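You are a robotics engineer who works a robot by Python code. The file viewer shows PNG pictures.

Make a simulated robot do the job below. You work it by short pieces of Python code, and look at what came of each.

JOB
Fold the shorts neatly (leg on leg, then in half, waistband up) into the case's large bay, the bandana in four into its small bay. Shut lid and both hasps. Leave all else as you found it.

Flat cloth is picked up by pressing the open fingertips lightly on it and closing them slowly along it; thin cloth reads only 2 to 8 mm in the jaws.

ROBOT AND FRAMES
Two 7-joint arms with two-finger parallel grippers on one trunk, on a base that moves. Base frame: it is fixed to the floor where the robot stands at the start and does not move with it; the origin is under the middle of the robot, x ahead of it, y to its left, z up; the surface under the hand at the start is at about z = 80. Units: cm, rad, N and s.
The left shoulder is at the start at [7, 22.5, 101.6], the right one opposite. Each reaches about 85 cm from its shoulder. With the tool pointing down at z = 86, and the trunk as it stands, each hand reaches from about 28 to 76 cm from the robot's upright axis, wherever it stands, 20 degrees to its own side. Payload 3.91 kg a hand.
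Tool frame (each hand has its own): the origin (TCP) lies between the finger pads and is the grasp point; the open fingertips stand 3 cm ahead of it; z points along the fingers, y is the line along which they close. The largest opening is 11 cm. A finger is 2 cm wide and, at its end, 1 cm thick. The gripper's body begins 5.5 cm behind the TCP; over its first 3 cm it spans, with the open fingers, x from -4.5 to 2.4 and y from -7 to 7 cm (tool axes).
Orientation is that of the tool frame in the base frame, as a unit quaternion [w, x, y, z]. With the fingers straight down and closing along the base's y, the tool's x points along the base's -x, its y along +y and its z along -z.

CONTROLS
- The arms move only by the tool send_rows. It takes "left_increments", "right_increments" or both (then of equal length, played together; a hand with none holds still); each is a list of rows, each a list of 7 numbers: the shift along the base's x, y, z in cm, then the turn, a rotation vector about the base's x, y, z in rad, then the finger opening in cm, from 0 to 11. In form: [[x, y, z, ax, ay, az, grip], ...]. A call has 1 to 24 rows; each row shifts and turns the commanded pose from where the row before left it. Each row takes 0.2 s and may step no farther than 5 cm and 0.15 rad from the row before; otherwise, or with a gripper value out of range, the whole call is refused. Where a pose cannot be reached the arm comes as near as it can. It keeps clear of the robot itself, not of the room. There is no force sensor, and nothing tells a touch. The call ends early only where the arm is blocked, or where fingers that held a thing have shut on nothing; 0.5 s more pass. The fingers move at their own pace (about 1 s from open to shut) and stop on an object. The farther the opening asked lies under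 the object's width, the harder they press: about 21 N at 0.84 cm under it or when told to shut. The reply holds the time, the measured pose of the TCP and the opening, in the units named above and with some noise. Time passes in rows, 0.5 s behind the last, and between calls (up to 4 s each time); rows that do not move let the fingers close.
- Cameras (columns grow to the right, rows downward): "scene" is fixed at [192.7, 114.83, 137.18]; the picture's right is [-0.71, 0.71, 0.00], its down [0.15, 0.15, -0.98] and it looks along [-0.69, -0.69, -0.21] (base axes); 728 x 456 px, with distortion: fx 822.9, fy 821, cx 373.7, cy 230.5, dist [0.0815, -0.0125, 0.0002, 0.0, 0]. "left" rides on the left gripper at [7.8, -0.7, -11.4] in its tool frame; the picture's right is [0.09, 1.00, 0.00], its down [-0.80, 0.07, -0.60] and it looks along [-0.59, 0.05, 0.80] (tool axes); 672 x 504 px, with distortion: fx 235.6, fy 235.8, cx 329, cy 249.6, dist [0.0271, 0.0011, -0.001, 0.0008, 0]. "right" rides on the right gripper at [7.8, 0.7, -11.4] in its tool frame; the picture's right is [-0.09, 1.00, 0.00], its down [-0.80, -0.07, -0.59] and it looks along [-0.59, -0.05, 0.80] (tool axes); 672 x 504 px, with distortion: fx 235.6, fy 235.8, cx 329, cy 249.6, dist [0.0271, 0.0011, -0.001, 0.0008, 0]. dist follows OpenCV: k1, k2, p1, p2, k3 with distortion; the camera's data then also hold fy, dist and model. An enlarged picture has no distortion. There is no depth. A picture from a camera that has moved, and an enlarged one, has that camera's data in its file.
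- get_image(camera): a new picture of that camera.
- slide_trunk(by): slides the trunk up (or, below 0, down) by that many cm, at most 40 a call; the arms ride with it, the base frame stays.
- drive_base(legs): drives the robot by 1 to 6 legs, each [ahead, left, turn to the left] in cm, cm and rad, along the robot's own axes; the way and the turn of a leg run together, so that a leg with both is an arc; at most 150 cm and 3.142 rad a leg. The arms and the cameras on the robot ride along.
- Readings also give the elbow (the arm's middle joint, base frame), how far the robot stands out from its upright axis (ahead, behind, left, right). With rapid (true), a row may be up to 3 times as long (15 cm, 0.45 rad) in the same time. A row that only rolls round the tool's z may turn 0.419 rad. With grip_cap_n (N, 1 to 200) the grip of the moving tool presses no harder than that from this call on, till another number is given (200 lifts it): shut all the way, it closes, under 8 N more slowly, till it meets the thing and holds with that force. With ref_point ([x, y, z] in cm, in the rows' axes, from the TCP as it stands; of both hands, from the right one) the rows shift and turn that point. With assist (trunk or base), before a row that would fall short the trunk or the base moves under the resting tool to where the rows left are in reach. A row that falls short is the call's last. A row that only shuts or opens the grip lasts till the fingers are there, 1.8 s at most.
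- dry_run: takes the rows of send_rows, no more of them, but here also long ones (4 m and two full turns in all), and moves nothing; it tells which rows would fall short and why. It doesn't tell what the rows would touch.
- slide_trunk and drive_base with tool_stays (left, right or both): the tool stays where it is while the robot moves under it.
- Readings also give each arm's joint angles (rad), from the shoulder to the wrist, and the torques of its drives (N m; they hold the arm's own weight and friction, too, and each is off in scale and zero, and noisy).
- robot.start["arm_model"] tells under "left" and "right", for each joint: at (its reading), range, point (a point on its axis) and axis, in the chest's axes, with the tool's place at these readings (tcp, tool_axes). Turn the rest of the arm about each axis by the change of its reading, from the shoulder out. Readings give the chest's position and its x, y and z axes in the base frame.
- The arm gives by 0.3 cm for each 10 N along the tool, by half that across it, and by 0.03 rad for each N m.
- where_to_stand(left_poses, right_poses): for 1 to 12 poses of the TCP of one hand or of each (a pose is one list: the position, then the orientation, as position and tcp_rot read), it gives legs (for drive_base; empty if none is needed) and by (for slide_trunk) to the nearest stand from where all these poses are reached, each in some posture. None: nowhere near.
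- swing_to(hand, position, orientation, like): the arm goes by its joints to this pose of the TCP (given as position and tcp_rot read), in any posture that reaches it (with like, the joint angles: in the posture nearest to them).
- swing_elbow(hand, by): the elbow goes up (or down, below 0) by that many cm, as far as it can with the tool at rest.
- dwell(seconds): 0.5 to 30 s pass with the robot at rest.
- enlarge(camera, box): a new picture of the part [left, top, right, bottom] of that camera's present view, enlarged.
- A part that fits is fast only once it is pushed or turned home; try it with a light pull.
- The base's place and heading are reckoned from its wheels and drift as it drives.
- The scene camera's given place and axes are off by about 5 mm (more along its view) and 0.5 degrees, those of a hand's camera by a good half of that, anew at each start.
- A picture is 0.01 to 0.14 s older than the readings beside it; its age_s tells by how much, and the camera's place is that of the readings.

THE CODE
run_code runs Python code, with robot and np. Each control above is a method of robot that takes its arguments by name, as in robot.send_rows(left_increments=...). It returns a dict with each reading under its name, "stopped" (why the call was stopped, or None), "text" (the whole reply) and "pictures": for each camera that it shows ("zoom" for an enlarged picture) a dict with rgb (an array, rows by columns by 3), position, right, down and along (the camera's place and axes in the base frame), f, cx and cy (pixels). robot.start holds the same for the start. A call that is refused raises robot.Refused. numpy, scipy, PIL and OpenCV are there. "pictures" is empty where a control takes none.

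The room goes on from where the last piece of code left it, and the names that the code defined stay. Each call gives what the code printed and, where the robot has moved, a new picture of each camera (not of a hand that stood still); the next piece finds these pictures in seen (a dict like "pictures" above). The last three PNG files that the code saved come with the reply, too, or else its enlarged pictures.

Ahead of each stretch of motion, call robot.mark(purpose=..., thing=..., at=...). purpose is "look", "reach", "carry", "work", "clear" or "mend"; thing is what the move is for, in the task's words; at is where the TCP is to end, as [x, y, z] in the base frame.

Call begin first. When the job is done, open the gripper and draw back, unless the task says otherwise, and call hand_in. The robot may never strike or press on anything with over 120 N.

Request:
begin()

```text
The code runs in /workdir/runs/start0.
time_s: 0.0
left_position: [29.93, 6.9, 102.38]
left_tcp_rot: [-0.001, 0.0, 1.0, 0.0]
left_gripper_width: 11.0
left_joint angles: [2.927, 0.478, -1.974, 2.145, -1.091, 1.136, -3.005]
left_joint torques: [6.23, -0.12, 2.77, -6.74, -0.02, 0.03, 0.18]
left_elbow: [13.6, 34.7, 128.3]
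right_position: [43.19, -26.55, 98.71]
right_tcp_rot: [-0.002, 0.0, 1.0, -0.001]
right_gripper_width: 11.0
right_joint angles: [-0.253, 2.543, 0.559, 1.88, -1.297, 0.901, 2.428]
right_joint torques: [15.29, 3.83, 4.15, -5.53, -0.02, 0.0, -0.07]
right_elbow: [15.0, -38.5, 125.8]
trunk travel left (down, up): [-51.1, 42.9]
robot x, y, heading: [0.4, 0.21, -0.0]
stands out: [48.0, 26.0, 42.0, 47.0]
chest position: [0.28, -0.06, 101.62]
chest axes: [[1.0, 0.0, -0.0028], [0.0, 1.0, 0.0006], [0.0028, -0.0006, 1.0]]
at 0 s; pictures: scene, right, left
```

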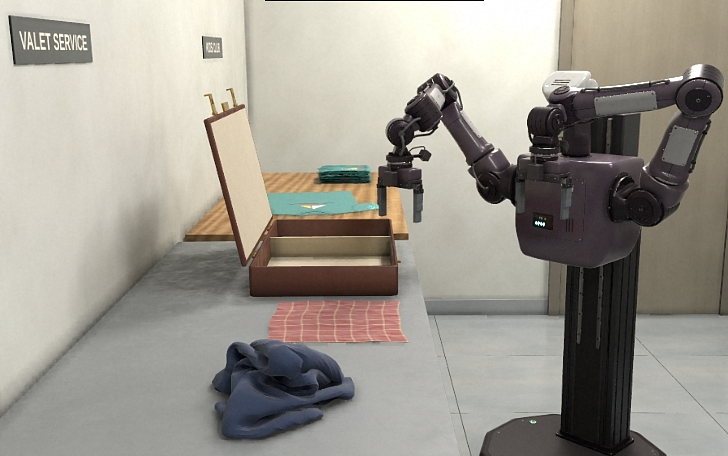

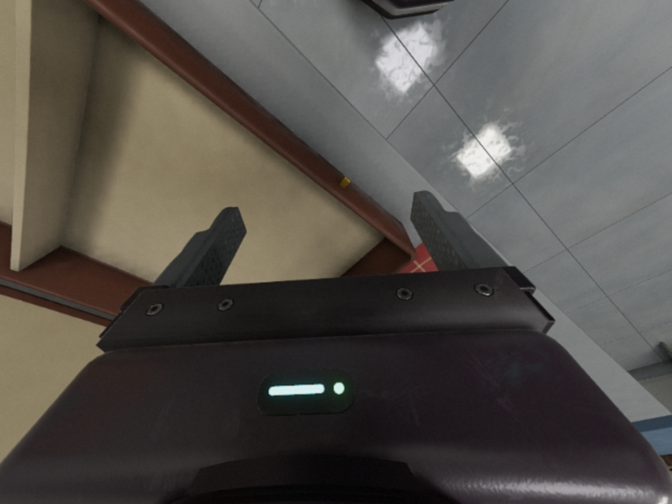

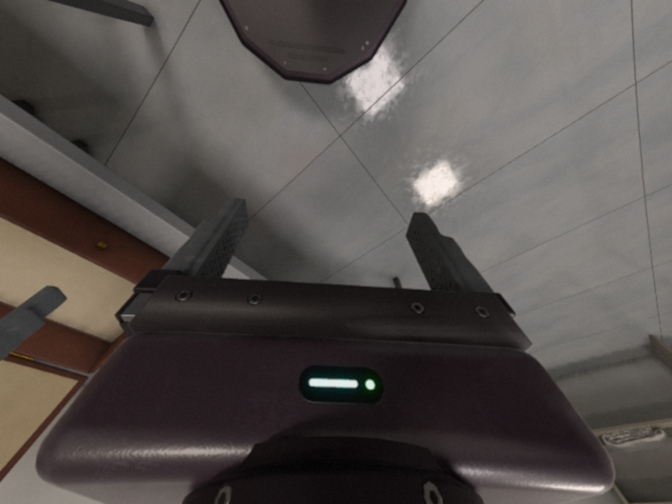

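```python
import json, os
print(robot.start.keys())
print(robot.start['arm_model'])
for k,v in robot.start['pictures'].items():
    print(k,{a:(b if a!='rgb' else b.shape) for a,b in v.items()})
print([m for m in dir(robot) if not m.startswith('_')])
r=robot.enlarge(camera='scene', box=[190,320,380,450])
r=robot.enlarge(camera='scene', box=[190,70,420,300])
r=robot.enlarge(camera='scene', box=[240,210,430,355])
print(r['text'])
print({a:(b if a!='rgb' else b.shape) for a,b in r['pictures']['zoom'].items()})
```

```text
dict_keys(['stopped', 'text', 'time_s', 'left_position', 'left_tcp_rot', 'left_gripper_width', 'left_joint angles', 'left_joint torques', 'left_elbow', 'right_position', 'right_tcp_rot', 'right_gripper_width', 'right_joint angles', 'right_joint torques', 'right_elbow', 'trunk travel left (down, up)', 'robot x, y, heading', 'stands out', 'chest position', 'chest axes', 'pictures', 'arm_model'])
{'left': {'at': [2.92692, 0.47892, -1.97379, 2.14466, -1.09083, 1.13586, -3.00598], 'range': [[-1.15192, 2.96706], [-0.40143, 2.56563], [-2.56563, 2.56563], [0.03491, 2.51327], [-1.46608, 1.46608], [-2.00713, 2.00713], [-3.00197, 3.00197]], 'point': [[6.72, 15.56, 0.03], [6.72, 22.56, 0.02], [8.4, 26.72, 7.83], [13.26, 34.77, 26.71], [22.51, 7.99, 23.06], [29.27, 7.06, 19.94], [29.29, 7.05, 14.44]], 'axis': [[0.0, -1.0, 0.0006], [-0.9776, 0.0001, 0.2104], [-0.1867, -0.4613, -0.8674], [0.8613, 0.3478, -0.3704], [-0.4133, 0.0556, -0.9089], [0.1355, 0.9908, -0.001], [-0.0046, 0.0016, 1.0]], 'slides': [False, False, False, False, False, False, False], 'tcp': [29.35, 7.03, 0.94], 'tool_axes': [[-1.0, 0.0003, -0.0046], [0.0003, 1.0, -0.0016], [0.0046, -0.0016, -1.0]]}, 'right': {'at': [-0.2536, 2.54277, 0.5592, 1.87937, -1.29765, 0.90094, 2.4281], 'range': [[-1.15192, 2.96706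], [-0.40143, 2.56563], [-2.56563, 2.56563], [0.03491, 2.51327], [-1.46608, 1.46608], [-2.00713, 2.00713], [-3.00197, 3.00197]], 'point': [[6.72, -15.44, 0.05], [6.72, -22.44, 0.05], [8.56, -27.5, 7.26], [14.66, -38.46, 24.22], [38.13, -22.49, 21.02], [42.59, -26.36, 16.39], [42.6, -26.38, 10.89]], 'axis': [[0.0, -1.0, 0.0006], [-0.9687, 0.0002, 0.2482], [0.205, -0.5632, 0.8005], [-0.3954, 0.7005, 0.5941], [0.4672, -0.4035, 0.7867], [0.6548, 0.7558, -0.0012], [0.0026, -0.0039, -1.0]], 'slides': [False, False, False, False, False, False, False], 'tcp': [42.64, -26.43, -2.61], 'tool_axes': [[-1.0, 0.0005, -0.0026], [0.0005, 1.0, -0.0039], [0.0026, -0.0039, -1.0]]}}
scene {'position': array([192.7 , 114.83, 137.18]), 'right': array([-0.709 ,  0.7052,  0.    ]), 'down': array([ 0.1493,  0.1501, -0.9773]), 'along': array([-0.6892, -0.6929, -0.2117]), 'f': 822.9, 'cx': 373.7, 'cy': 230.5, 'fy': 821.0, 'dist': array([ 0.0815, -0.0125,  0.0002,  0.    ,  0.    ]), 'model': 'radial', 'age_s': 0.121, 'rgb': (456, 728, 3)}
right {'position': array([ 35.41, -25.61, 110.27]), 'right': array([ 0.0876,  0.9962, -0.0021]), 'down': array([ 0.8029, -0.0694,  0.5921]), 'along': array([ 0.5897, -0.0536, -0.8059]), 'f': 235.6, 'cx': 329.0, 'cy': 249.6, 'fy': 235.8, 'dist': array([ 0.0271,  0.0011, -0.001 ,  0.0008,  0.    ]), 'model': 'radial', 'age_s': 0.022, 'rgb': (504, 672, 3)}
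left {'position': array([ 22.23,   6.24, 113.74]), 'right': array([-8.800e-02,  9.961e-01,  5.000e-04]), 'down': array([0.8019, 0.0705, 0.5933]), 'along': array([ 0.5909,  0.0527, -0.805 ]), 'f': 235.6, 'cx': 329.0, 'cy': 249.6, 'fy': 235.8, 'dist': array([ 0.0271,  0.0011, -0.001 ,  0.0008,  0.    ]), 'model': 'radial', 'age_s': 0.022, 'rgb': (504, 672, 3)}
['Refused', 'start']
3.13 times; it has an f, cx and cy of its own
{'position': array([192.7 , 114.83, 137.18]), 'right': array([-0.709 ,  0.7052,  0.    ]), 'down': array([ 0.1493,  0.1501, -0.9773]), 'along': array([-0.6892, -0.6929, -0.2117]), 'f': 2572.8, 'cx': 484.4, 'cy': 64.0, 'age_s': 0.121, 'rgb': (453, 728, 3)}
at 0 s; pictures: 002_zoom.png, 003_zoom.png, 004_zoom.png
```

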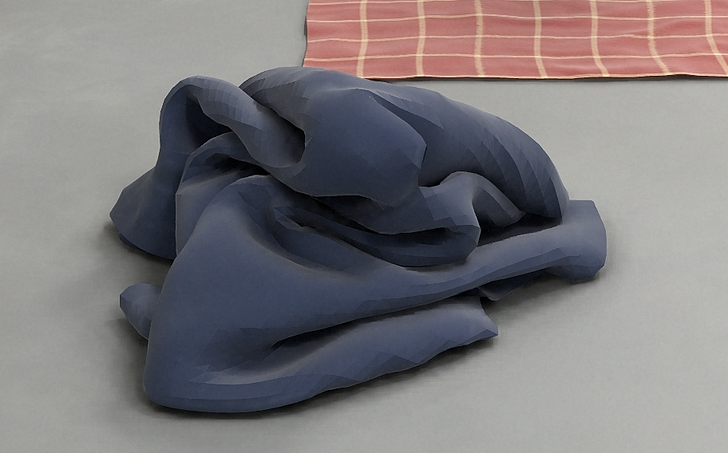

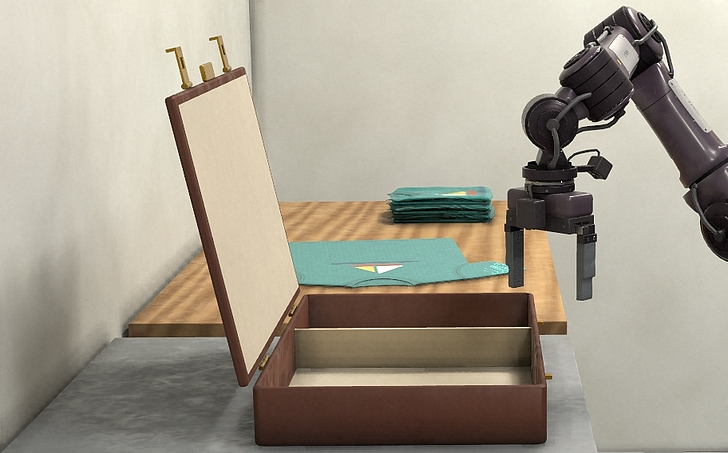

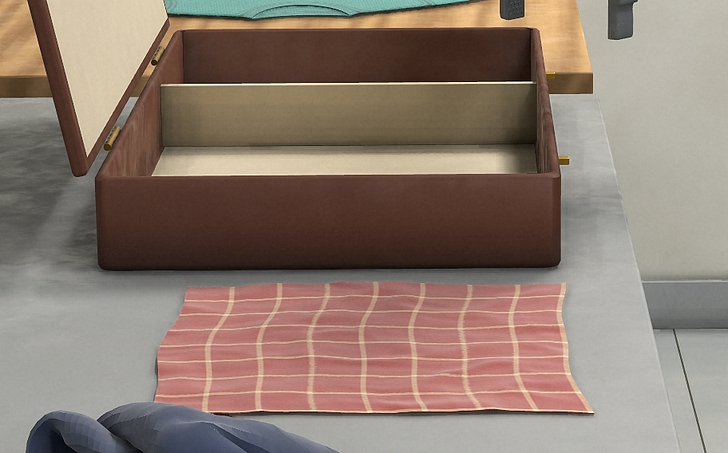

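```python
import cv2
from PIL import Image, ImageDraw
from scipy.spatial.transform import Rotation as Rot
np.set_printoptions(precision=2,suppress=True,linewidth=160)
def ray(p,uv):
    uv=np.array(uv,float).reshape(-1,2)
    K=np.array([[p['f'],0,p['cx']],[0,p.get('fy',p['f']),p['cy']],[0,0,1.]])
    d=p.get('dist',None)
    n=cv2.undistortPoints(uv.reshape(-1,1,2),K,np.array(d,float) if d is not None else None).reshape(-1,2)
    return n[:,:1]*np.array(p['right'])+n[:,1:]*np.array(p['down'])+np.array(p['along'])
def bp(p,uv,z=80.):
    d=ray(p,uv); o=np.array(p['position'])
    t=(z-o[2])/d[:,2]
    return o+d*t[:,None]
def proj(p,X):
    X=np.array(X,float).reshape(-1,3)-np.array(p['position'])
    C=np.stack([X@np.array(p['right']),X@np.array(p['down']),X@np.array(p['along'])],1)
    K=np.array([[p['f'],0,p['cx']],[0,p.get('fy',p['f']),p['cy']],[0,0,1.]])
    d=p.get('dist',None)
    uv,_=cv2.projectPoints(C,np.zeros(3),np.zeros(3),K,np.array(d,float) if d is not None else None)
    return uv.reshape(-1,2)
def tri(obs):
    A=np.zeros((3,3));b=np.zeros(3);L=[]
    for p,uv in obs:
        d=ray(p,uv)[0];d/=np.linalg.norm(d);M=np.eye(3)-np.outer(d,d);A+=M;b+=M@np.array(p['position']);L.append((M,np.array(p['position'])))
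    X=np.linalg.solve(A,b)
    return X,[round(float(np.linalg.norm(M@(X-o))),2) for M,o in L]
S0=robot.start['pictures']['scene'];R0=robot.start['pictures']['right'];L0=robot.start['pictures']['left']
Z4=r['pictures']['zoom']
print('counter edge',bp(S0,[[409,240],[440,355],[467,455]]))
print('counter back',bp(S0,[[178,243],[0,420]]))
print('bandana',bp(Z4,[[186,288],[566,283],[593,413],[154,402]]))
print('case bottom',bp(Z4,[[99,270],[559,267]]))
print('shorts',bp(S0,[[228,438],[355,398],[212,385],[322,418]]))
print('pin tri',tri([(Z4,[566,160]),(R0,[345,182])]))
print('pin tri',tri([(Z4,[566,160]),(L0,[102,244])]))
print('pin tri',tri([(R0,[345,182]),(L0,[102,244])]))
print(os.listdir('.'))
```

```text
counter edge [[  8.63 -54.63  80.  ]
 [ 77.62  17.26  80.  ]
 [105.38  46.18  80.  ]]
counter back [[  61.66 -101.66   80.  ]
 [ 147.84  -13.7    80.  ]]
bandana [[ 78.26 -31.91  80.  ]
 [ 57.17 -12.71  80.  ]
 [ 76.62   8.07  80.  ]
 [ 95.43 -13.58  80.  ]]
case bottom [[ 80.09 -40.28  80.  ]
 [ 54.51 -15.96  80.  ]]
shorts [[126.71  17.3   80.  ]
 [103.14  20.31  80.  ]
 [116.93  -1.49  80.  ]
 [112.19  22.2   80.  ]]
pin tri (array([ 44.75, -24.66,  85.18]), [0.12, 0.12])
pin tri (array([ 44.91, -24.42,  85.31]), [0.1, 0.1])
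pin tri (array([ 44.96, -24.7 ,  85.19]), [0.13, 0.13])
['now.json', '.link', '.new', '.mark', '.shown', 'printed.txt', 'pics']
at 0 s; pictures: none, as the robot has not moved
```

```python
def save(name,img): Image.fromarray(np.asarray(img).astype(np.uint8)).save(name)
def gam(img,g=0.6): return (255*(np.asarray(img)/255.)**g).astype(np.uint8)
za=robot.enlarge(camera='scene', box=[200,330,300,445])['pictures']['zoom']
zb=robot.enlarge(camera='scene', box=[260,335,360,435])['pictures']['zoom']
zc=robot.enlarge(camera='scene', box=[185,80,275,140])['pictures']['zoom']
print(za['rgb'].shape, zb['rgb'].shape)
save('a.png',cv2.resize(gam(za['rgb']),None,fx=1.5,fy=1.5,interpolation=cv2.INTER_CUBIC));save('b.png',cv2.resize(gam(zb['rgb']),None,fx=1.5,fy=1.5,interpolation=cv2.INTER_CUBIC));save('c.png',zc['rgb'])
print(open('now.json').read()[:600])
```

```text
(453, 728, 3) (453, 728, 3)
{"scene": "pics/001_scene", "right": "pics/001_right", "left": "pics/001_left"}
at 0 s; pictures: a.png, b.png, c.png
```

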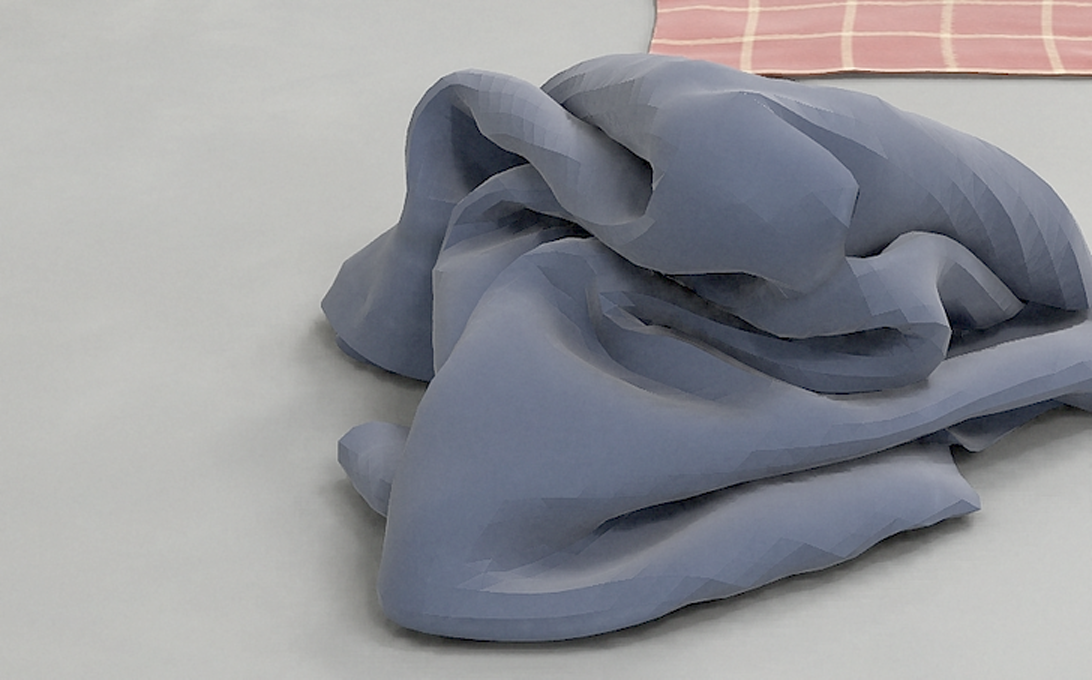

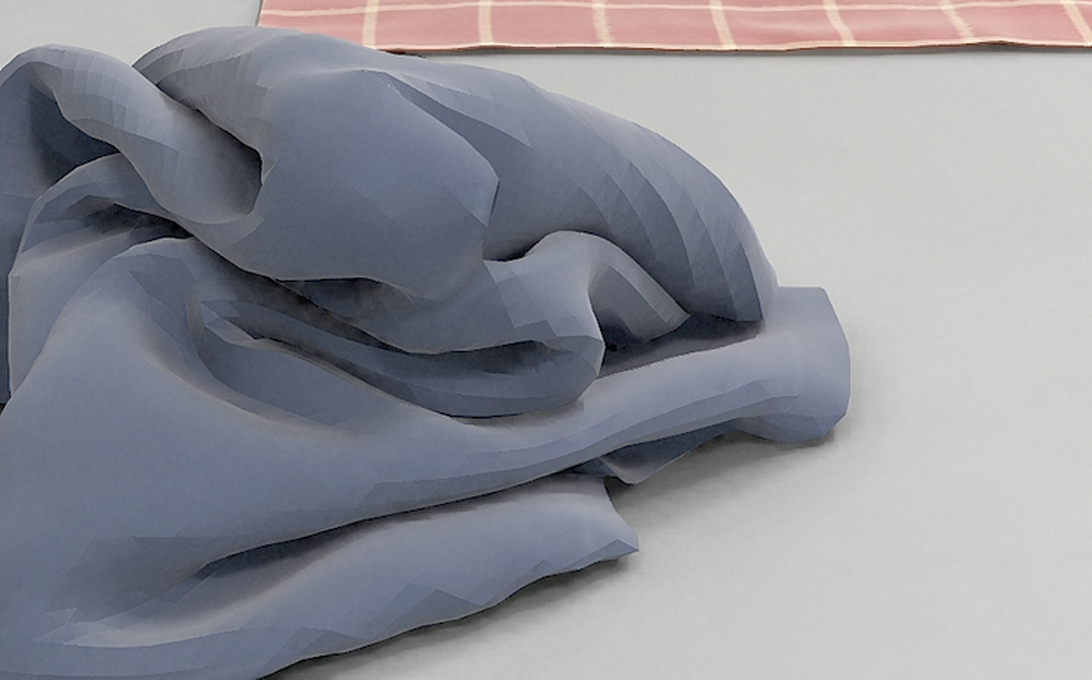

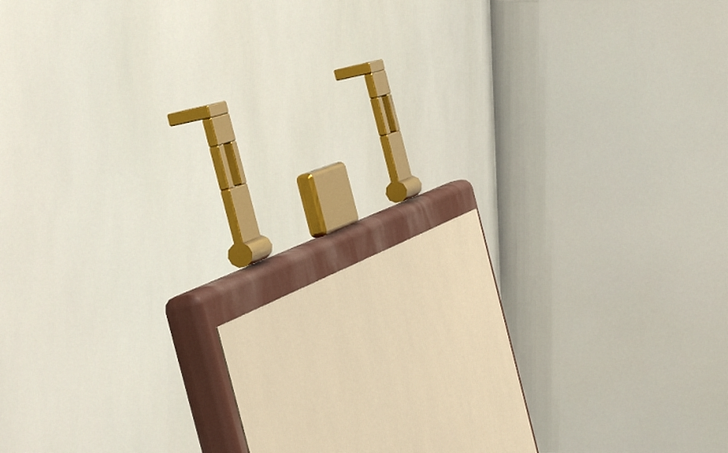

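```python
from scipy.optimize import least_squares
TH=-0.764
Rw=Rot.from_euler('z',TH).as_matrix()   # work frame (u ahead, v left) -> base
def W2B(p): return np.array(p,float)@Rw.T
def B2W(p): return np.array(p,float)@Rw
AM=robot.start['arm_model']
def fk(side,q,full=False):
    m=AM[side];R=np.eye(3);t=np.zeros(3);pts=[]
    for i in range(7):
        a=np.array(m['axis'][i]);a=a/np.linalg.norm(a);p=np.array(m['point'][i])
        pts.append(R@p+t)
        Ri=Rot.from_rotvec(a*(q[i]-m['at'][i])).as_matrix()
        t=R@(p-Ri@p)+t;R=R@Ri
    P=R@np.array(m['tcp'])+t;Rt=R@np.array(m['tool_axes']).T
    return (P,Rt,np.array(pts)) if full else (P,Rt)
def ik(side,P,Rt,q0,w=0.01):
    rg=np.array(AM[side]['range']);q0=np.clip(q0,rg[:,0]+1e-3,rg[:,1]-1e-3)
    def f(q):
        p,R=fk(side,q)
        return np.r_[p-P,30*Rot.from_matrix(R@Rt.T).as_rotvec(),w*(q-q0)]
    s=least_squares(f,q0,bounds=(rg[:,0],rg[:,1]))
    return s.x,np.linalg.norm(s.fun[:6])
DOWN=np.array([[-1,0,0],[0,1,0],[0,0,-1.]]).T
rng=np.random.default_rng(0)
def sols(side,P,Rt,n=30):
    rg=np.array(AM[side]['range']);out=[]
    for k in range(n):
        q,e=ik(side,np.array(P,float),Rt,rng.uniform(rg[:,0],rg[:,1]))
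        if e<0.1:
            mar=np.min(np.minimum(q-rg[:,0],rg[:,1]-q));out.append((mar,q,fk(side,q,True)[2][3]))
    out.sort(key=lambda x:-x[0]);return out
for side,sg in (('left',1),('right',-1)):
    for P in ([50,sg*15,15],[55,sg*15,-18]):
        print(side,P)
        for mar,q,el in sols(side,P,DOWN)[:8]: print('  %.2f'%mar,q,el)
print('floor things',B2W(bp(L0,[[397,282],[150,20],[80,148],[25,110],[660,345]],0)))
print('base tip',bp(L0,[[322,82]],20),bp(L0,[[322,82]],30))
print('scene base',B2W(bp(S0,[[483,436],[548,415]],20)),B2W(bp(S0,[[483,436],[548,415]],30)))
```

```text
left [50, 15, 15]
left [55, 15, -18]
  0.25 [ 2.14  0.37 -2.22  1.45 -1.22  0.57  2.58] [31.42 31.81 14.46]
  0.06 [ 2.3   0.25 -2.5   1.53 -0.89  0.74  2.77] [29.58 28.74 18.55]
  0.03 [ 2.32  0.23 -2.54  1.53 -0.84  0.75  2.79] [29.36 28.3  18.96]
  0.00 [ 1.96  0.44 -1.92  1.38 -1.47  0.38  2.47] [32.85 33.59 10.  ]
  0.00 [ 1.96  0.44 -1.92  1.38 -1.47  0.38  2.47] [32.85 33.59 10.  ]
  0.00 [ 1.96  0.44 -1.92  1.38 -1.47  0.38  2.47] [32.85 33.59 10.  ]
right [50, -15, 15]
right [55, -15, -18]
  0.00 [ 1.96  0.44 -1.92  1.38 -1.47  0.38  2.47] [ 32.82 -33.56  10.  ]
floor things [[ 50.47 132.96   0.  ]
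 [ 48.97 -30.32   0.  ]
 [113.35 -31.85   0.  ]
 [113.33 -50.17   0.  ]
 [-68.23 326.59   0.  ]]
base tip [[24.71  4.23 20.  ]] [[24.45  4.44 30.  ]]
scene base [[ 21.24 -21.37  20.  ]
 [ -2.37 -36.32  20.  ]] [[ 24.52  -1.09  30.  ]
 [  2.93 -14.77  30.  ]]
at 0 s; pictures: none, as the robot has not moved
```

```python
import time
def _rod(a,t):
    K=np.array([[0,-a[2],a[1]],[a[2],0,-a[0]],[-a[1],a[0],0]]);return np.eye(3)+np.sin(t)*K+(1-np.cos(t))*K@K
AX={s:np.array([np.array(a)/np.linalg.norm(a) for a in AM[s]['axis']]) for s in AM}
PT={s:np.array(AM[s]['point']) for s in AM};AT={s:np.array(AM[s]['at']) for s in AM};RG={s:np.array(AM[s]['range']) for s in AM}
def fkj(side,q):
    R=np.eye(3);t=np.zeros(3);pts=np.zeros((7,3));ax=np.zeros((7,3))
    for i in range(7):
        p=PT[side][i];pts[i]=R@p+t;ax[i]=R@AX[side][i]
        Ri=_rod(AX[side][i],q[i]-AT[side][i]);t=R@(p-Ri@p)+t;R=R@Ri
    P=R@np.array(AM[side]['tcp'])+t;Rt=R@np.array(AM[side]['tool_axes']).T
    J=np.vstack([np.cross(ax,P-pts).T,30*ax.T]);return P,Rt,pts,J
def ik2(side,P,Rt,q0,it=60,center=0.0):
    rg=RG[side];q=np.clip(np.array(q0,float),rg[:,0],rg[:,1])
    for k in range(it):
        p,R,pts,J=fkj(side,q);e=np.r_[P-p,30*Rot.from_matrix(Rt@R.T).as_rotvec()]
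        n=np.linalg.norm(e)
        if n<0.02 and (center==0 or k>25):break
        if n>15:e=e*15/n
        free=np.ones(7,bool)
        g=np.zeros(7)
        if center and k<25:
            g=center*(1/(q-rg[:,0]+0.1)**2-1/(rg[:,1]-q+0.1)**2);g=np.clip(g,-0.1,0.1)
        for _ in range(3):
            Jf=J*free;Ji=Jf.T@np.linalg.inv(Jf@Jf.T+1.0*np.eye(6));dq=Ji@e+(np.eye(7)-Ji@Jf)@(g*free)
            bad=((q+dq<rg[:,0])&(q<=rg[:,0]+1e-6))|((q+dq>rg[:,1])&(q>=rg[:,1]-1e-6))
            if not bad.any():break
            free&=~bad
        q=np.clip(q+dq*free,rg[:,0],rg[:,1])
    return q,n
def sols(side,P,Rt,n=30):
    rg=RG[side];out=[]
    for k in range(n):
        q,e=ik2(side,np.array(P,float),Rt,rng.uniform(rg[:,0],rg[:,1]),center=0.02)
        if e<0.1:
            mar=np.min(np.minimum(q-rg[:,0],rg[:,1]-q));out.append((mar,q,fkj(side,q)[2][3]))
    out.sort(key=lambda x:-x[0]);u=[]
    for o in out:
        if all(np.abs(o[1]-x[1]).max()>0.8 for x in u):u.append(o)
    return u
t0=time.time()
for P in ([40,-15,5],[45,-15,-5],[45,-15,-18],[60,-15,-18],[45,-15,-35],[60,-15,-35],[45,-15,-50]):
    print(P)
    for mar,q,el in sols('right',P,DOWN,40)[:6]: print('  %.2f'%mar,q,el)
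print(time.time()-t0)
```

```text
[40, -15, 5]
  0.00 [ 2.87  0.4  -2.26  1.75 -1.47  1.11  2.54] [ 15.58 -32.68  26.9 ]
[45, -15, -5]
  0.00 [ 2.47  0.53 -2.06  1.77 -1.47  0.74  2.65] [ 24.18 -36.05  20.4 ]
[45, -15, -18]
  0.15 [ 2.16  0.62 -2.04  1.9  -1.32  0.42  2.8 ] [ 28.37 -38.34  13.57]
  0.00 [-0.88  2.57  0.98  1.92 -1.21  0.47  2.83] [ 27.53 -37.37  15.78]
[60, -15, -18]
  0.04 [ 1.96  0.27 -2.06  1.07 -1.42  0.51  2.32] [ 34.29 -28.74  10.27]
[45, -15, -35]
  0.27 [ 1.71  0.6  -2.05  1.79 -1.16  0.03  2.74] [ 32.3  -37.99   2.8 ]
  0.00 [ 0.11 -0.02 -0.19  1.89 -0.   -2.01  0.19] [ 12.13 -21.38 -29.5 ]
[60, -15, -35]
  0.28 [ 1.62  0.26 -2.06  1.   -1.19  0.3   2.35] [ 36.16 -28.53   0.75]
  0.17 [ 0.59 -0.08 -0.1   1.24 -0.03 -1.84  0.16] [ 25.08 -19.8  -23.61]
[45, -15, -50]
  0.40 [ 0.03 -0.   -0.24  1.56  0.23 -1.6   0.01] [  9.77 -21.86 -29.85]
  0.39 [ 1.2   0.54 -1.84  1.44 -1.07 -0.25  2.44] [ 31.44 -36.29 -10.02]
  0.38 [ 0.12 -0.02 -0.02  1.46 -0.98 -1.59  1.  ] [ 12.4  -21.84 -29.47]
3.5457561016082764
at 0 s; pictures: none, as the robot has not moved
```

```python
def ori(yaw=0,tilt=0,roll=0,side=0):
    # degrees; in the robot-facing frame: fingers down, tilted forward by tilt, leaned to the left by side, yawed; roll about the tool's z
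    return (Rot.from_euler('z',yaw,degrees=True)*Rot.from_euler('x',side,degrees=True)*Rot.from_euler('y',-tilt,degrees=True)).as_matrix()@DOWN@Rot.from_euler('z',roll,degrees=True).as_matrix()
def quat(R):
    x,y,z,w=Rot.from_matrix(R).as_quat();return [float(w),float(x),float(y),float(z)]
def q2R(q): return Rot.from_quat([q[1],q[2],q[3],q[0]]).as_matrix()
QB=np.array([0.1,0.1,0,1.6,0,-1.5,0])
for side,sg in (('left',1),('right',-1)):
  for P,t in (([45,18,-23],25),([45,18,-25],15),([50,18,-25],20),([50,18,-30],10),([50,18,-33],0)):
    q,e=ik2(side,np.array([P[0],sg*P[1],P[2]],float),ori(0,t),QB,center=0.02)
    print(side,P,t,q,round(e,2),fkj(side,q)[2][3])
```

```text
left [45, 18, -23] 25 [ 0.1   0.21 -0.28  2.3   0.29 -1.93  0.07] 0.0 [ 11.78  28.34 -29.04]
left [45, 18, -25] 15 [ 0.1   0.11 -0.21  2.2   0.17 -2.01  0.08] 1.15 [ 11.83  25.45 -29.46]
left [50, 18, -25] 20 [ 0.24  0.13 -0.25  2.06  0.28 -1.93  0.  ] 0.0 [ 15.81  25.95 -28.43]
left [50, 18, -30] 10 [ 0.25  0.09 -0.23  1.9   0.27 -1.97 -0.03] 0.0 [ 16.    24.8  -28.48]
left [50, 18, -33] 0 [ 0.27 -0.02 -0.11  1.75  0.02 -2.01  0.09] 0.61 [ 16.79  21.67 -28.29]
right [45, 18, -23] 25 [ 0.1   0.21 -0.28  2.3   0.29 -1.93  0.06] 0.0 [ 11.71 -28.19 -29.03]
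right [45, 18, -25] 15 [ 0.1   0.1  -0.21  2.2   0.16 -2.01  0.08] 1.1 [ 11.8  -25.17 -29.46]
right [50, 18, -25] 20 [ 0.24  0.13 -0.25  2.06  0.28 -1.93 -0.  ] 0.0 [ 15.75 -25.83 -28.42]
right [50, 18, -30] 10 [ 0.25  0.09 -0.23  1.9   0.27 -1.97 -0.03] 0.0 [ 15.96 -24.68 -28.47]
right [50, 18, -33] 0 [ 0.27 -0.03 -0.1   1.75  0.   -2.01  0.1 ] 0.6 [ 16.76 -21.44 -28.27]
at 0 s; pictures: none, as the robot has not moved
```

```python
def show(r):
    if r.get('stopped'): print('STOPPED',r['stopped'])
    for s in ('left','right'):
        if s+'_position' in r: print(s,'W',B2W(r[s+'_position']),'g',r[s+'_gripper_width'],'q',np.array(r[s+'_joint angles']))
    print('robot',B2W([*r['robot x, y, heading'][:2],0])[:2],r['robot x, y, heading'][2],'chest z',r['chest position'][2],'t',r['time_s'])
robot.mark(purpose='reach',thing='shorts',at=[50,-16,110])
r=robot.slide_trunk(by=36);show(r)
try:
    r=robot.swing_to(hand='right',position=[50,-16,110],orientation=quat(ori(0,15)),like=[0.25,0.1,-0.22,1.95,0.25,-1.93,0]);show(r);print(r['text'])
except robot.Refused as e: print('refused',e)
```

```text
left W [ 16.91  25.7  138.31] g 11.0 q [ 2.92  0.48 -1.97  2.15 -1.09  1.13 -3.  ]
right W [ 49.56  10.74 134.66] g 11.0 q [-0.25  2.54  0.56  1.88 -1.3   0.9   2.43]
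robot [0.14 0.43] -0.0 chest z 137.62 t 5.0
refused it found no way there; nothing moved
at 5 s; pictures: scene, right, left
```

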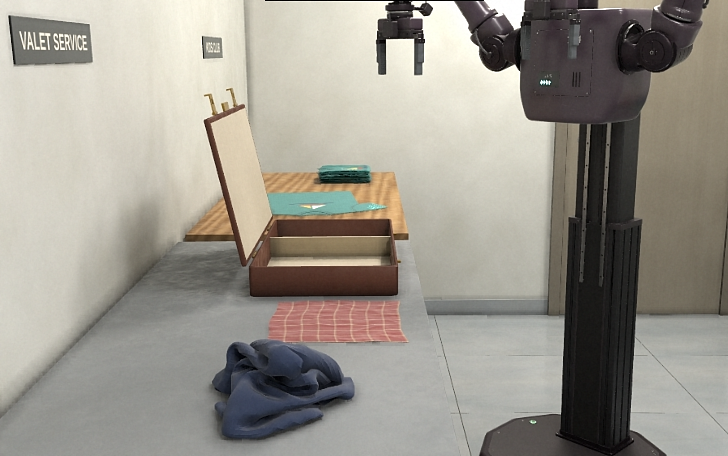

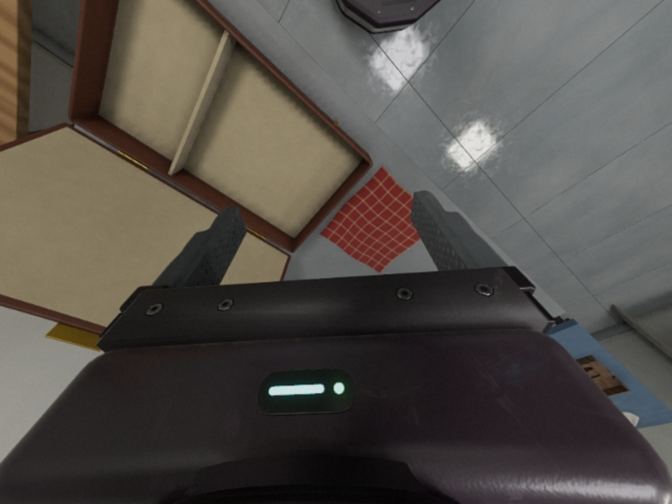

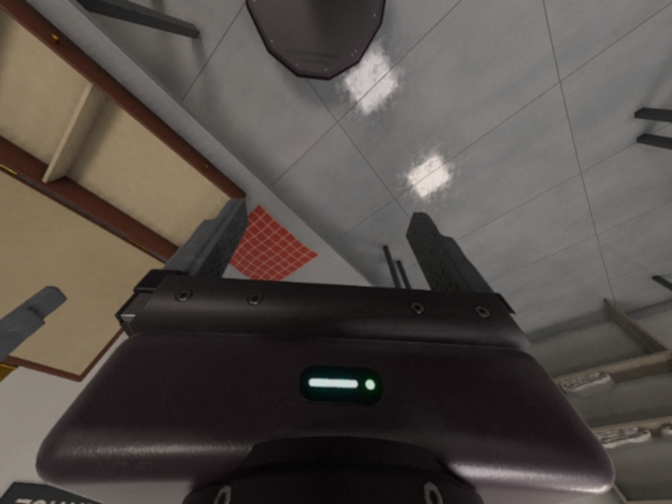

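```python
R1=seen['right'];L1=seen['left'];S1=seen['scene']
ZR=robot.enlarge(camera='right',box=[50,0,440,290])['pictures']['zoom']
save('a.png',ZR['rgb'])
qs={s:np.array(r[s+'_joint angles']) for s in('left','right')}
def pathdev(side,q0,q1):
    P=np.array([fkj(side,q0+(q1-q0)*t)[0] for t in np.linspace(0,1,21)])
    d=P[-1]-P[0];d/=np.linalg.norm(d);e=(P-P[0])-np.outer(np.clip((P-P[0])@d,0,np.linalg.norm(P[-1]-P[0])),d)
    return np.linalg.norm(e,axis=1).max(),min(P[0,2],P[-1,2])-P[:,2].min(),P
for side,sg in (('left',1),('right',-1)):
  for P,t in (([50,16,-27.6],15),([50,25,-27.6],15),([45,30,-40],10),([55,30,-20],30),([55,20,-10],50),([50,40,-30],20)):
    q,e=ik2(side,np.array([P[0],sg*P[1],P[2]],float),ori(0,t),QB,center=0.02)
    a,b,PP=pathdev(side,qs[side],q)
    print(side,P,t,q,round(e,2),'dev %.1f sink %.1f'%(a,b),PP[10])
```

```text
left [50, 16, -27.6] 15 [ 0.26  0.11 -0.3   1.97  0.28 -1.95  0.04] 0.0 dev 32.8 sink 0.0 [ 34.92 -22.33  13.6 ]
left [50, 25, -27.6] 15 [ 0.21  0.1  -0.04  1.99  0.27 -1.95 -0.21] 0.0 dev 33.7 sink 0.0 [ 33.99 -20.42  19.35]
left [45, 30, -40] 10 [-0.04 -0.02  0.18  1.91  0.16 -1.7  -0.34] 0.0 dev 33.8 sink 0.0 [ 33.66 -20.4   19.97]
left [55, 30, -20] 30 [ 0.36  0.05  0.14  1.98  0.25 -1.84 -0.37] 0.0 dev 36.6 sink 0.0 [ 29.72 -19.65  24.87]
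left [55, 20, -10] 50 [ 0.39  0.13 -0.18  2.2   0.24 -1.71 -0.02] 0.0 dev 32.7 sink 0.0 [ 26.23 -21.35  15.8 ]
left [50, 40, -30] 20 [ 0.26 -0.01  0.48  1.88  0.12 -1.8  -0.6 ] 0.0 dev 39.0 sink 0.0 [ 31.25 -16.48  30.44]
right [50, 16, -27.6] 15 [ 0.25  0.11 -0.3   1.97  0.28 -1.95  0.04] 0.0 dev 26.6 sink 0.5 [ 60.17 -44.15 -10.03]
right [50, 25, -27.6] 15 [ 0.21  0.1  -0.03  1.99  0.27 -1.95 -0.21] 0.0 dev 26.6 sink 0.0 [ 60.12 -45.41  -4.51]
right [45, 30, -40] 10 [-0.04 -0.02  0.19  1.91  0.16 -1.7  -0.34] 0.0 dev 27.0 sink 0.0 [ 59.33 -46.38  -8.45]
right [55, 30, -20] 30 [ 0.36  0.04  0.14  1.98  0.25 -1.84 -0.37] 0.0 dev 26.5 sink 0.0 [ 59.86 -45.62   3.14]
right [55, 20, -10] 50 [ 0.39  0.13 -0.18  2.2   0.24 -1.71 -0.02] 0.0 dev 18.8 sink 0.0 [ 59.43 -37.17  -2.32]
right [50, 40, -30] 20 [ 0.26 -0.01  0.48  1.87  0.12 -1.8  -0.6 ] 0.0 dev 31.4 sink 0.0 [ 58.41 -50.34   6.16]
at 5 s; pictures: a.png
```

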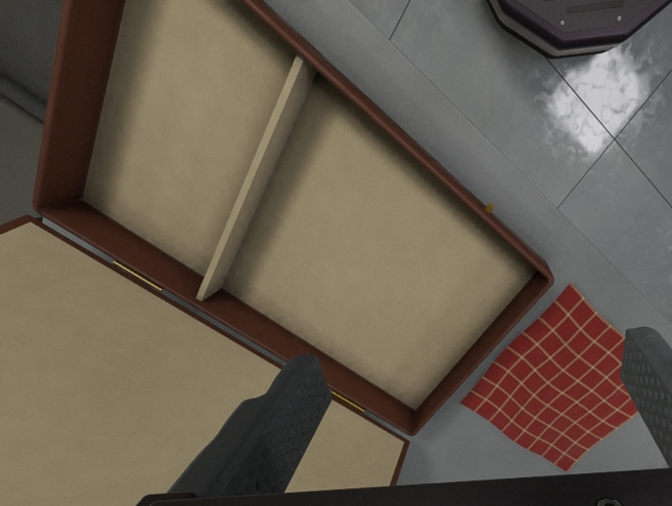

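```python
print('bandana corner',[ (B2W(X),e) for X,e in [tri([(Z4,[566,283]),(ZR,[570,284])]),tri([(Z4,[186,288]),(ZR,[461,403])]),tri([(Z4,[154,402]),(ZR,[566,471])])]])
print('rim corners',[ (B2W(X),e) for X,e in [tri([(Z4,[558,176]),(ZR,[553,279])]),tri([(Z4,[97,178]),(ZR,[413,435])]),tri([(Z4,[176,30]),(ZR,[34,210])])]])
print('divider',[ (B2W(X),e) for X,e in [tri([(Z4,[161,85]),(ZR,[200,299])]),tri([(Z4,[536,82]),(ZR,[301,60])])]])
print('floor',B2W(bp(ZR,[[414,408],[84,200],[533,270],[226,290],[317,80]],80.8)))
res={}
for side,sg in (('left',1),('right',-1)):
    out=[]
    for k in range(700):
        P=np.array([rng.uniform(38,65),sg*rng.uniform(-5,45),rng.uniform(-40,10)]);t=rng.uniform(0,90);ro=rng.uniform(-100,100);ya=rng.uniform(-45,45)
        q,e=ik2(side,P,ori(ya,t,ro),QB,center=0.02,it=35)
        if e>0.1 or abs(q[2])>1.3: continue
        a,b,PP=pathdev(side,qs[side],q)
        if b<4: out.append((a,P,ya,t,ro,q,PP[10]))
    out.sort(key=lambda x:x[0]);res[side]=out
    for o in out[:10]: print(side,'%.1f'%o[0],o[1],np.array(o[2:5]).round(),o[5],o[6])
```

```text
bandana corner [(array([50.01, 29.97, 79.87]), [0.04, 0.04]), (array([78.54, 30.18, 79.64]), [0.16, 0.16]), (array([77.9 , 57.55, 80.35]), [0.28, 0.28])]
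rim corners [(array([50.37, 25.08, 86.93]), [0.1, 0.1]), (array([85.6 , 25.03, 86.81]), [0.24, 0.24]), (array([ 85.46, -32.55,  86.86]), [0.06, 0.06])]
divider [(array([ 84.83, -12.78,  85.71]), [0.04, 0.04]), (array([ 50.81, -12.47,  85.95]), [0.09, 0.09])]
floor [[ 84.14  23.55  80.8 ]
 [ 84.04 -31.27  80.8 ]
 [ 51.93  23.74  80.8 ]
 [ 84.15 -11.58  80.8 ]
 [ 52.04 -11.78  80.8 ]]
left 14.5 [ 46.83  15.71 -16.87] [-37.  85.  83.] [-0.35  1.24 -0.17  2.35  0.12 -0.1  -0.47] [31.37 -6.88  0.66]
left 15.5 [ 46.77  14.17 -26.23] [-42.  69.  94.] [-0.15  1.11 -0.34  2.22 -0.23 -0.16 -0.73] [32.86 -7.65 -3.4 ]
left 16.3 [41.26 42.3  -5.27] [-21.  84.  87.] [-0.53  0.65  1.2   2.23 -1.01  0.26 -0.36] [26.76 -2.03 12.63]
left 17.2 [55.51 17.25 -8.45] [-44.  87.  61.] [ 0.19  0.65  0.09  2.05 -0.82 -0.05 -0.11] [29.44 -9.57  4.54]
left 17.9 [ 47.57  26.88 -23.8 ] [-15.  58.  67.] [-0.33  0.62  0.34  2.31 -0.84 -0.62 -0.11] [ 29.91 -10.6    1.91]
left 17.9 [ 39.11  23.61 -24.87] [-8. 73. 32.] [-0.91  1.17 -0.17  2.51  0.72 -0.39  0.03] [29.8  -8.68  1.67]
left 17.9 [ 56.6   40.35 -19.18] [-36.  76.  40.] [-0.14  1.1   0.24  1.63 -0.65  0.41  0.22] [40.86 -1.16  6.81]
left 18.2 [57.01 -4.63 -7.82] [-36.  79.  81.] [ 0.86  0.54 -0.9   2.01 -0.35 -0.76 -0.25] [ 35.59 -14.47  -2.18]
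left 18.8 [ 39.43  43.56 -19.76] [-18.  86.  25.] [-0.6   0.33  0.98  2.09 -0.93  0.31  0.23] [25.22 -5.65 12.06]
left 19.5 [ 41.32  43.68 -36.48] [-30.  76.  97.] [-0.73  0.82  0.44  1.63 -0.5   0.61 -1.14] [38.   -3.77  4.13]
right 1.6 [ 41.05 -31.25 -23.53] [ 45.  81. -29.] [-0.61  0.62  0.67  2.05 -0.94  0.45  0.1 ] [ 43.34 -28.62 -13.59]
right 2.5 [ 54.4  -35.86 -15.12] [ 10.  80. -47.] [-0.14  0.47  0.51  2.11 -0.73 -0.37 -0.04] [ 50.81 -32.41  -8.28]
right 2.5 [ 42.49 -23.59  -9.04] [ 40.  85. -12.] [-0.44  0.6   0.73  2.45 -0.9   0.14  0.86] [ 42.21 -24.2  -11.26]
right 2.8 [ 52.32 -32.59  -2.71] [-12.  81. -49.] [ 0.14  0.32  0.29  2.4  -0.44 -1.16 -0.2 ] [ 53.71 -31.4   -4.43]
right 3.1 [ 47.94 -27.77 -19.41] [ 2. 73. 11.] [-0.43  0.27  0.27  2.42 -0.34 -0.68  0.7 ] [ 48.72 -26.66 -16.64]
right 3.7 [ 46.61 -37.13 -16.3 ] [ 26.  73. -62.] [-0.53  0.75  0.8   2.15 -0.87  0.08 -0.07] [ 46.55 -28.64 -10.06]
right 3.8 [ 47.72 -31.15 -13.92] [-10.  66. -62.] [-0.15  0.26  0.39  2.48 -0.71 -1.13 -0.21] [ 50.31 -30.93 -12.1 ]
right 4.1 [ 52.34 -32.04  -0.77] [  3.  79. -51.] [ 0.09  0.99  0.44  2.33 -0.94 -0.64  0.71] [ 49.51 -32.08  -4.98]
right 4.2 [ 38.73 -31.11 -28.29] [ 11.  58. -42.] [-0.72  0.25  0.62  2.41 -0.82 -0.43 -0.02] [ 43.74 -27.92 -19.49]
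right 4.6 [ 39.25 -36.12 -13.71] [ 37.  89. -96.] [-0.68  0.54  0.97  2.18 -0.9   0.55 -0.83] [ 42.68 -26.17  -9.08]
at 5 s; pictures: none, as the robot has not moved
```

```python
from scipy.optimize import minimize
CH=np.array(r['chest position'])
tgt={}
for side,sg,lim in (('right',-1,16.5),('left',1,17)):
    qg,e=ik2(side,np.array([50,sg*16,-27.6]),ori(0,15),QB,center=0.02)
    def cost(q):
        a,b,PP=pathdev(side,qs[side],q)
        P=PP[-1]
        return np.sum((q-qg)**2)+0.5*max(0,a-lim)**2+max(0,b-3)**2+0.002*np.sum((P-[50,sg*20,-24])**2)+0.3*max(0,8-sg*P[1])**2
    s=minimize(cost,res[side][0][5],method='L-BFGS-B',bounds=[(a+0.2,b-0.2) for a,b in RG[side]])
    q=s.x;P,R,pts,_=fkj(side,q);a,b,PP=pathdev(side,qs[side],q)
    print(side,q,P,R[:,2],R[:,1],a,b);print(PP[::4])
    tgt[side]=(q,P,R)
```

```text
right [ 0.09  0.24 -0.22  2.28  0.2  -1.66  0.04] [ 49.7  -20.49 -21.02] [ 0.64 -0.06 -0.77] [-0.03  1.   -0.09] 16.558908994291475 0.0
[[ 42.56 -26.39  -2.67]
 [ 50.24 -32.4   -7.  ]
 [ 56.   -34.5   -9.76]
 [ 57.97 -35.06 -12.19]
 [ 55.68 -31.84 -17.03]
 [ 49.7  -20.49 -21.02]]
left [ 0.6   0.73 -1.    2.31 -0.63 -1.5   0.04] [ 45.44   7.99 -23.84] [ 0.82 -0.   -0.57] [ 0.57 -0.17  0.81] 17.22909723080064 0.0
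[[ 29.34   7.03   0.81]
 [ 34.23  -0.19  -6.22]
 [ 37.07  -7.23  -9.64]
 [ 41.26  -9.31 -11.1 ]
 [ 45.94  -3.82 -15.4 ]
 [ 45.44   7.99 -23.84]]
at 5 s; pictures: none, as the robot has not moved
```

```python
q,e=ik2('right',np.array([50,-30,-20.]),ori(0,42),QB,center=0.02);print(q,e,pathdev('right',qs['right'],q)[:2])
try:
    r=robot.swing_to(hand='right',position=list(CH+[50,-30,-20]),orientation=quat(ori(0,42)),like=list(q));show(r)
    q,P,R=tgt['left']
    robot.mark(purpose='reach',thing='shorts',at=list(CH+P))
    r=robot.swing_to(hand='left',position=list(CH+P),orientation=quat(R),like=list(q));show(r)
except robot.Refused as e: print('refused',e)
```

```text
[ 0.12 -0.11  0.2   2.26  0.35 -1.65 -0.57] 0.00010719800435114901 (np.float64(20.158460455113605), np.float64(0.0))
left W [ 16.95  25.69 138.36] g 11.0 q [ 2.92  0.48 -1.97  2.15 -1.09  1.13 -3.  ]
right W [ 57.25  13.15 117.63] g 11.0 q [ 0.66  1.32 -0.54  2.21 -1.21 -0.57  2.17]
robot [0.14 0.43] -0.0 chest z 137.67 t 8.6
left W [ 27.64  37.34 113.77] g 11.0 q [ 0.6   0.73 -1.01  2.33 -0.61 -1.51  0.02]
right W [ 57.2   13.17 117.65] g 11.0 q [ 0.66  1.32 -0.54  2.21 -1.21 -0.57  2.17]
robot [0.14 0.43] -0.0 chest z 137.59 t 14.3
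at 14 s; pictures: scene, right, left
```

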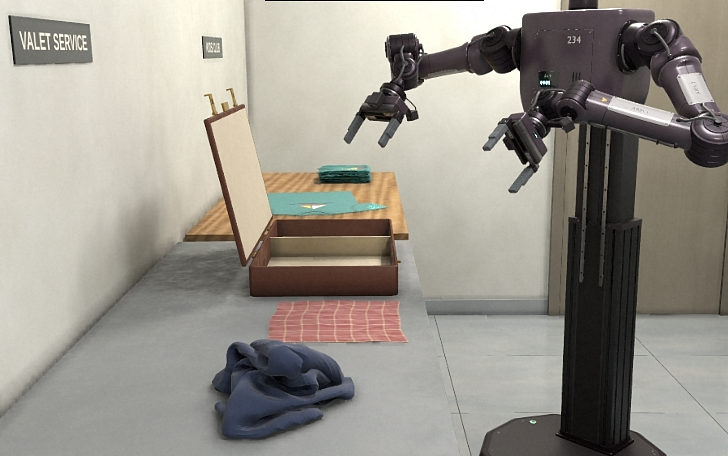

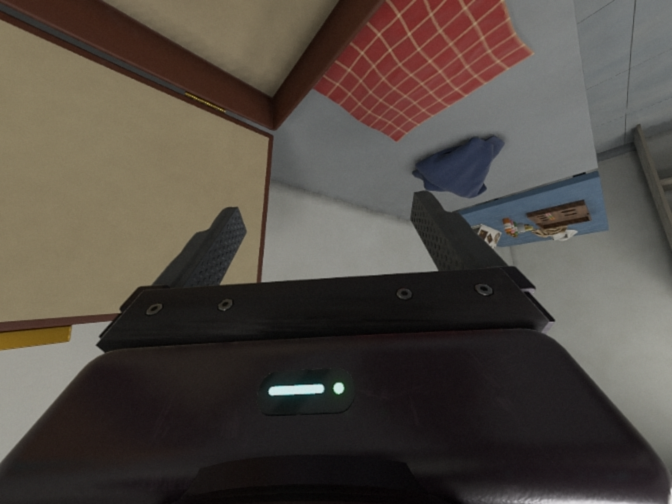

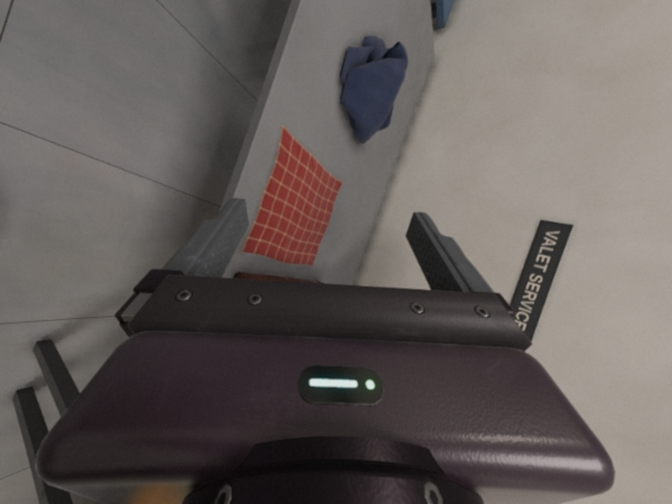

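```python
from scipy.spatial.transform import Slerp
from scipy.interpolate import PchipInterpolator, CubicSpline
cmd={};last={}
def sync(r,sides=('left','right'),grip=False):
    last.update({k:v for k,v in r.items() if k!='pictures'})
    for s in sides:
        g=cmd[s][2] if (s in cmd and not grip) else r[s+'_gripper_width']
        cmd[s]=[B2W(r[s+'_position']),Rw.T@q2R(r[s+'_tcp_rot']),g]
def drive_to(u,v,h=TH,**kw):
    x,y,th=last['robot x, y, heading'];d=W2B([u,v,0])[:2]-[x,y];dt=h-th
    c,s=np.cos(th),np.sin(th);d=np.array([c*d[0]+s*d[1],-s*d[0]+c*d[1]])
    if abs(dt)>1e-3:
        V=np.array([[np.sin(dt),-(1-np.cos(dt))],[1-np.cos(dt),np.sin(dt)]])/dt;d=np.linalg.solve(V,d)
    r=robot.drive_base(legs=[[float(d[0]),float(d[1]),float(dt)]],**kw);sync(r);show(r);return r
def mark(p,thing,atW): robot.mark(purpose=p,thing=thing,at=[round(float(x),1) for x in W2B(atW)])
sync(r,grip=True)
print(r['right_elbow'])
r=robot.swing_elbow(hand='right',by=-24);sync(r);show(r)
mark('reach','shorts',[72,70,117])
r=drive_to(22,92)
```

```text
[13.6, -51.3, 131.9]
left W [ 27.61  37.4  113.79] g 11.0 q [ 0.6   0.73 -1.    2.33 -0.61 -1.51  0.02]
right W [ 57.17  13.09 117.66] g 11.0 q [ 0.37  1.04 -0.1   2.19 -1.46 -0.69  2.08]
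robot [0.14 0.43] -0.0 chest z 137.61 t 15.4
left W [ 69.28  97.52 113.76] g 11.0 q [ 0.6   0.73 -1.01  2.33 -0.61 -1.51  0.02]
right W [ 74.02  59.55 117.66] g 11.0 q [ 0.37  1.04 -0.1   2.19 -1.46 -0.69  2.08]
robot [23.25 89.21] -0.764 chest z 137.6 t 20.3
at 20 s; pictures: scene, right, left
```

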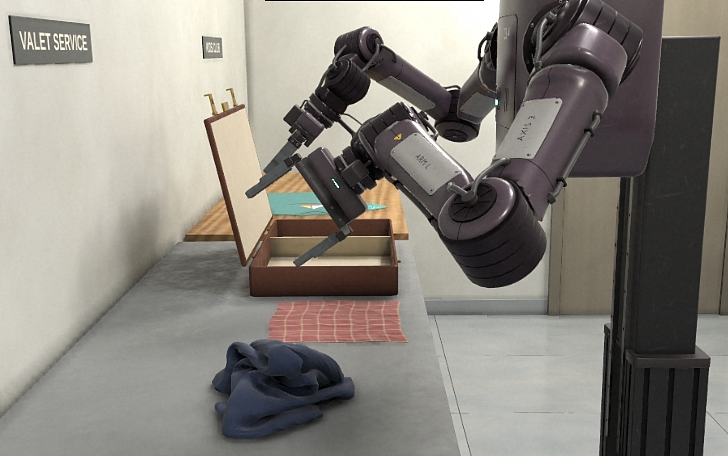

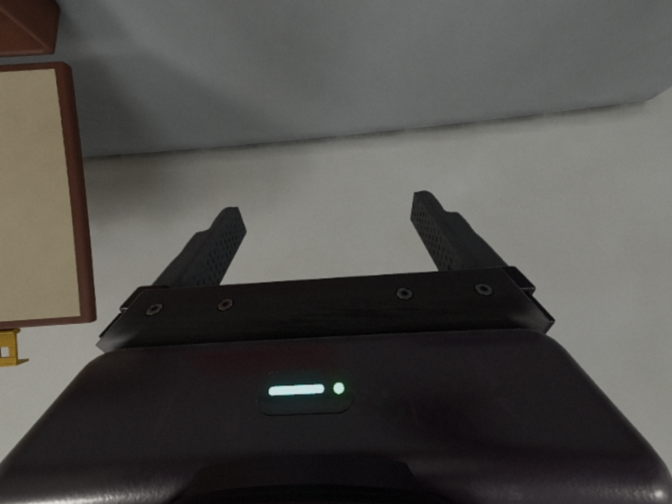

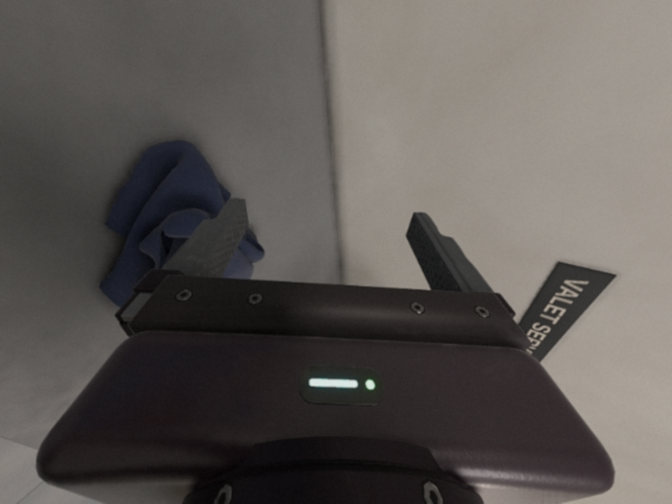

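```python
def chestT():
    A=np.array(last['chest axes']).T;return np.array(last['chest position']),A
def ikW(side,P,R,q0=None,center=0.02):
    c,A=chestT();return ik2(side,A.T@(W2B(P)-c),A.T@Rw@R,QB if q0 is None else q0,center=center)
def curq(side): return np.array(last[side+'_joint angles'])
def path(side,wps,ease=True):
    # wps: list of (n_rows, P or None, R or None, grip or None); one flowing curve through the waypoints
    P0,R0_,g0=cmd[side];Ps=[np.array(P0)];Rs=[R0_];G=[];T=[0]
    g=g0
    for n,P,R,gg in wps:
        Ps.append(np.array(P,float) if P is not None else Ps[-1]);Rs.append(R if R is not None else Rs[-1]);T.append(T[-1]+n)
        g=g if gg is None else gg;G+=[g]*n
    T=np.array(T,float);t=np.arange(1,T[-1]+1)
    def ip(Y):
        Y=np.array(Y,float)
        if not ease: return np.array([np.interp(t,T,Y[:,k]) for k in range(Y.shape[1])]).T
        d=PchipInterpolator(T,Y).derivative()(T);d[0]=0.35*(Y[1]-Y[0])/(T[1]-T[0]);d[-1]=0.35*(Y[-1]-Y[-2])/(T[-1]-T[-2])
        from scipy.interpolate import CubicHermiteSpline
        return CubicHermiteSpline(T,Y,d)(t)
    PP=ip(Ps)
    ang=np.r_[0,np.cumsum([Rot.from_matrix(Rs[i+1]@Rs[i].T).magnitude()+1e-6 for i in range(len(Rs)-1)])]
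    a=np.clip(ip(ang[:,None])[:,0],0,ang[-1]);RR=Slerp(ang,Rot.from_matrix(np.array(Rs)))(a).as_matrix()
    return [(PP[i],RR[i],G[i]) for i in range(len(t))]
def rows_of(side,pth):
    P,R,g=cmd[side];rows=[]
    for p,Rn,g in pth:
        rows.append([*map(float,W2B(p-P)),*map(float,W2B(Rot.from_matrix(Rn@R.T).as_rotvec())),float(g)]);P,R=p,Rn
    return rows
def play(left=None,right=None,dry=False,quiet=False,**kw):
    ps={s:list(p) for s,p in (('left',left),('right',right)) if p}
    n=max(len(p) for p in ps.values())
    for s in ps: ps[s]+=[ps[s][-1]]*(n-len(ps[s]))
    rw={s:rows_of(s,ps[s]) for s in ps}
    lim=3 if kw.get('rapid') else 1
    for s in rw:
        a=np.array(rw[s]);m=np.linalg.norm(a[:,:3],axis=1).max();ma=np.linalg.norm(a[:,3:6],axis=1).max()
        assert m<=5*lim and ma<=0.15*lim,(s,m,ma)
    if dry:
        k=int(np.ceil(n/24));idx=list(range(k-1,n,k))
        if idx[-1]!=n-1: idx=idx[:23]+[n-1]
        r=robot.dry_run(**{s+'_increments':rows_of(s,[ps[s][i] for i in idx]) for s in ps});print('DRY:',r['text']);return r
    for i in range(0,n,24):
        r=robot.send_rows(**{s+'_increments':rw[s][i:i+24] for s in rw},**kw)
        j=min(i+24,n)-1
        for s in ps: cmd[s]=[np.array(ps[s][j][0]),ps[s][j][1],ps[s][j][2]]
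        last.update({k:v for k,v in r.items() if k!='pictures'})
        if r.get('stopped'):
            print(r['text']);sync(r,ps.keys());break
    if not quiet:
        show(r)
        for s in ps: print(s,'err',B2W(r[s+'_position'])-cmd[s][0],B2W(Rot.from_matrix(q2R(r[s+'_tcp_rot'])@(Rw@cmd[s][1]).T).as_rotvec()))
    return r
PR=[69,77,106];PL=[69,100,106];RL=ori(0,9)
qr,e=ikW('right',PR,RL);print(qr,e,pathdev('right',curq('right'),qr)[:2])
ql,e=ikW('left',PL,RL);print(ql,e,pathdev('left',curq('left'),ql)[:2])
play(left=path('left',[(16,PL,RL,None)]),dry=True)
```

```text
[ 0.15  0.13 -0.41  2.02  0.29 -1.97  0.15] 9.835744780302508e-06 (np.float64(8.409658656409668), np.float64(0.0))
[ 0.18  0.12 -0.47  1.99  0.29 -1.97  0.2 ] 9.749250079812848e-06 (np.float64(3.5912318822393416), np.float64(0.0))
Traceback (most recent call last):
  File "code13", line 57, in <module>
    play(left=path('left',[(16,PL,RL,None)]),dry=True)
    ~~~~^^^^^^^^^^^^^^^^^^^^^^^^^^^^^^^^^^^^^^^^^^^^^^
  File "code13", line 38, in play
    assert m<=5*lim and ma<=0.15*lim,(s,m,ma)
           ^^^^^^^^^^^^^^^^^^^^^^^^^
AssertionError: ('left', np.float64(0.6724285266302841), np.float64(0.154479915947351))
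at 20 s; pictures: none, as the robot has not moved
```

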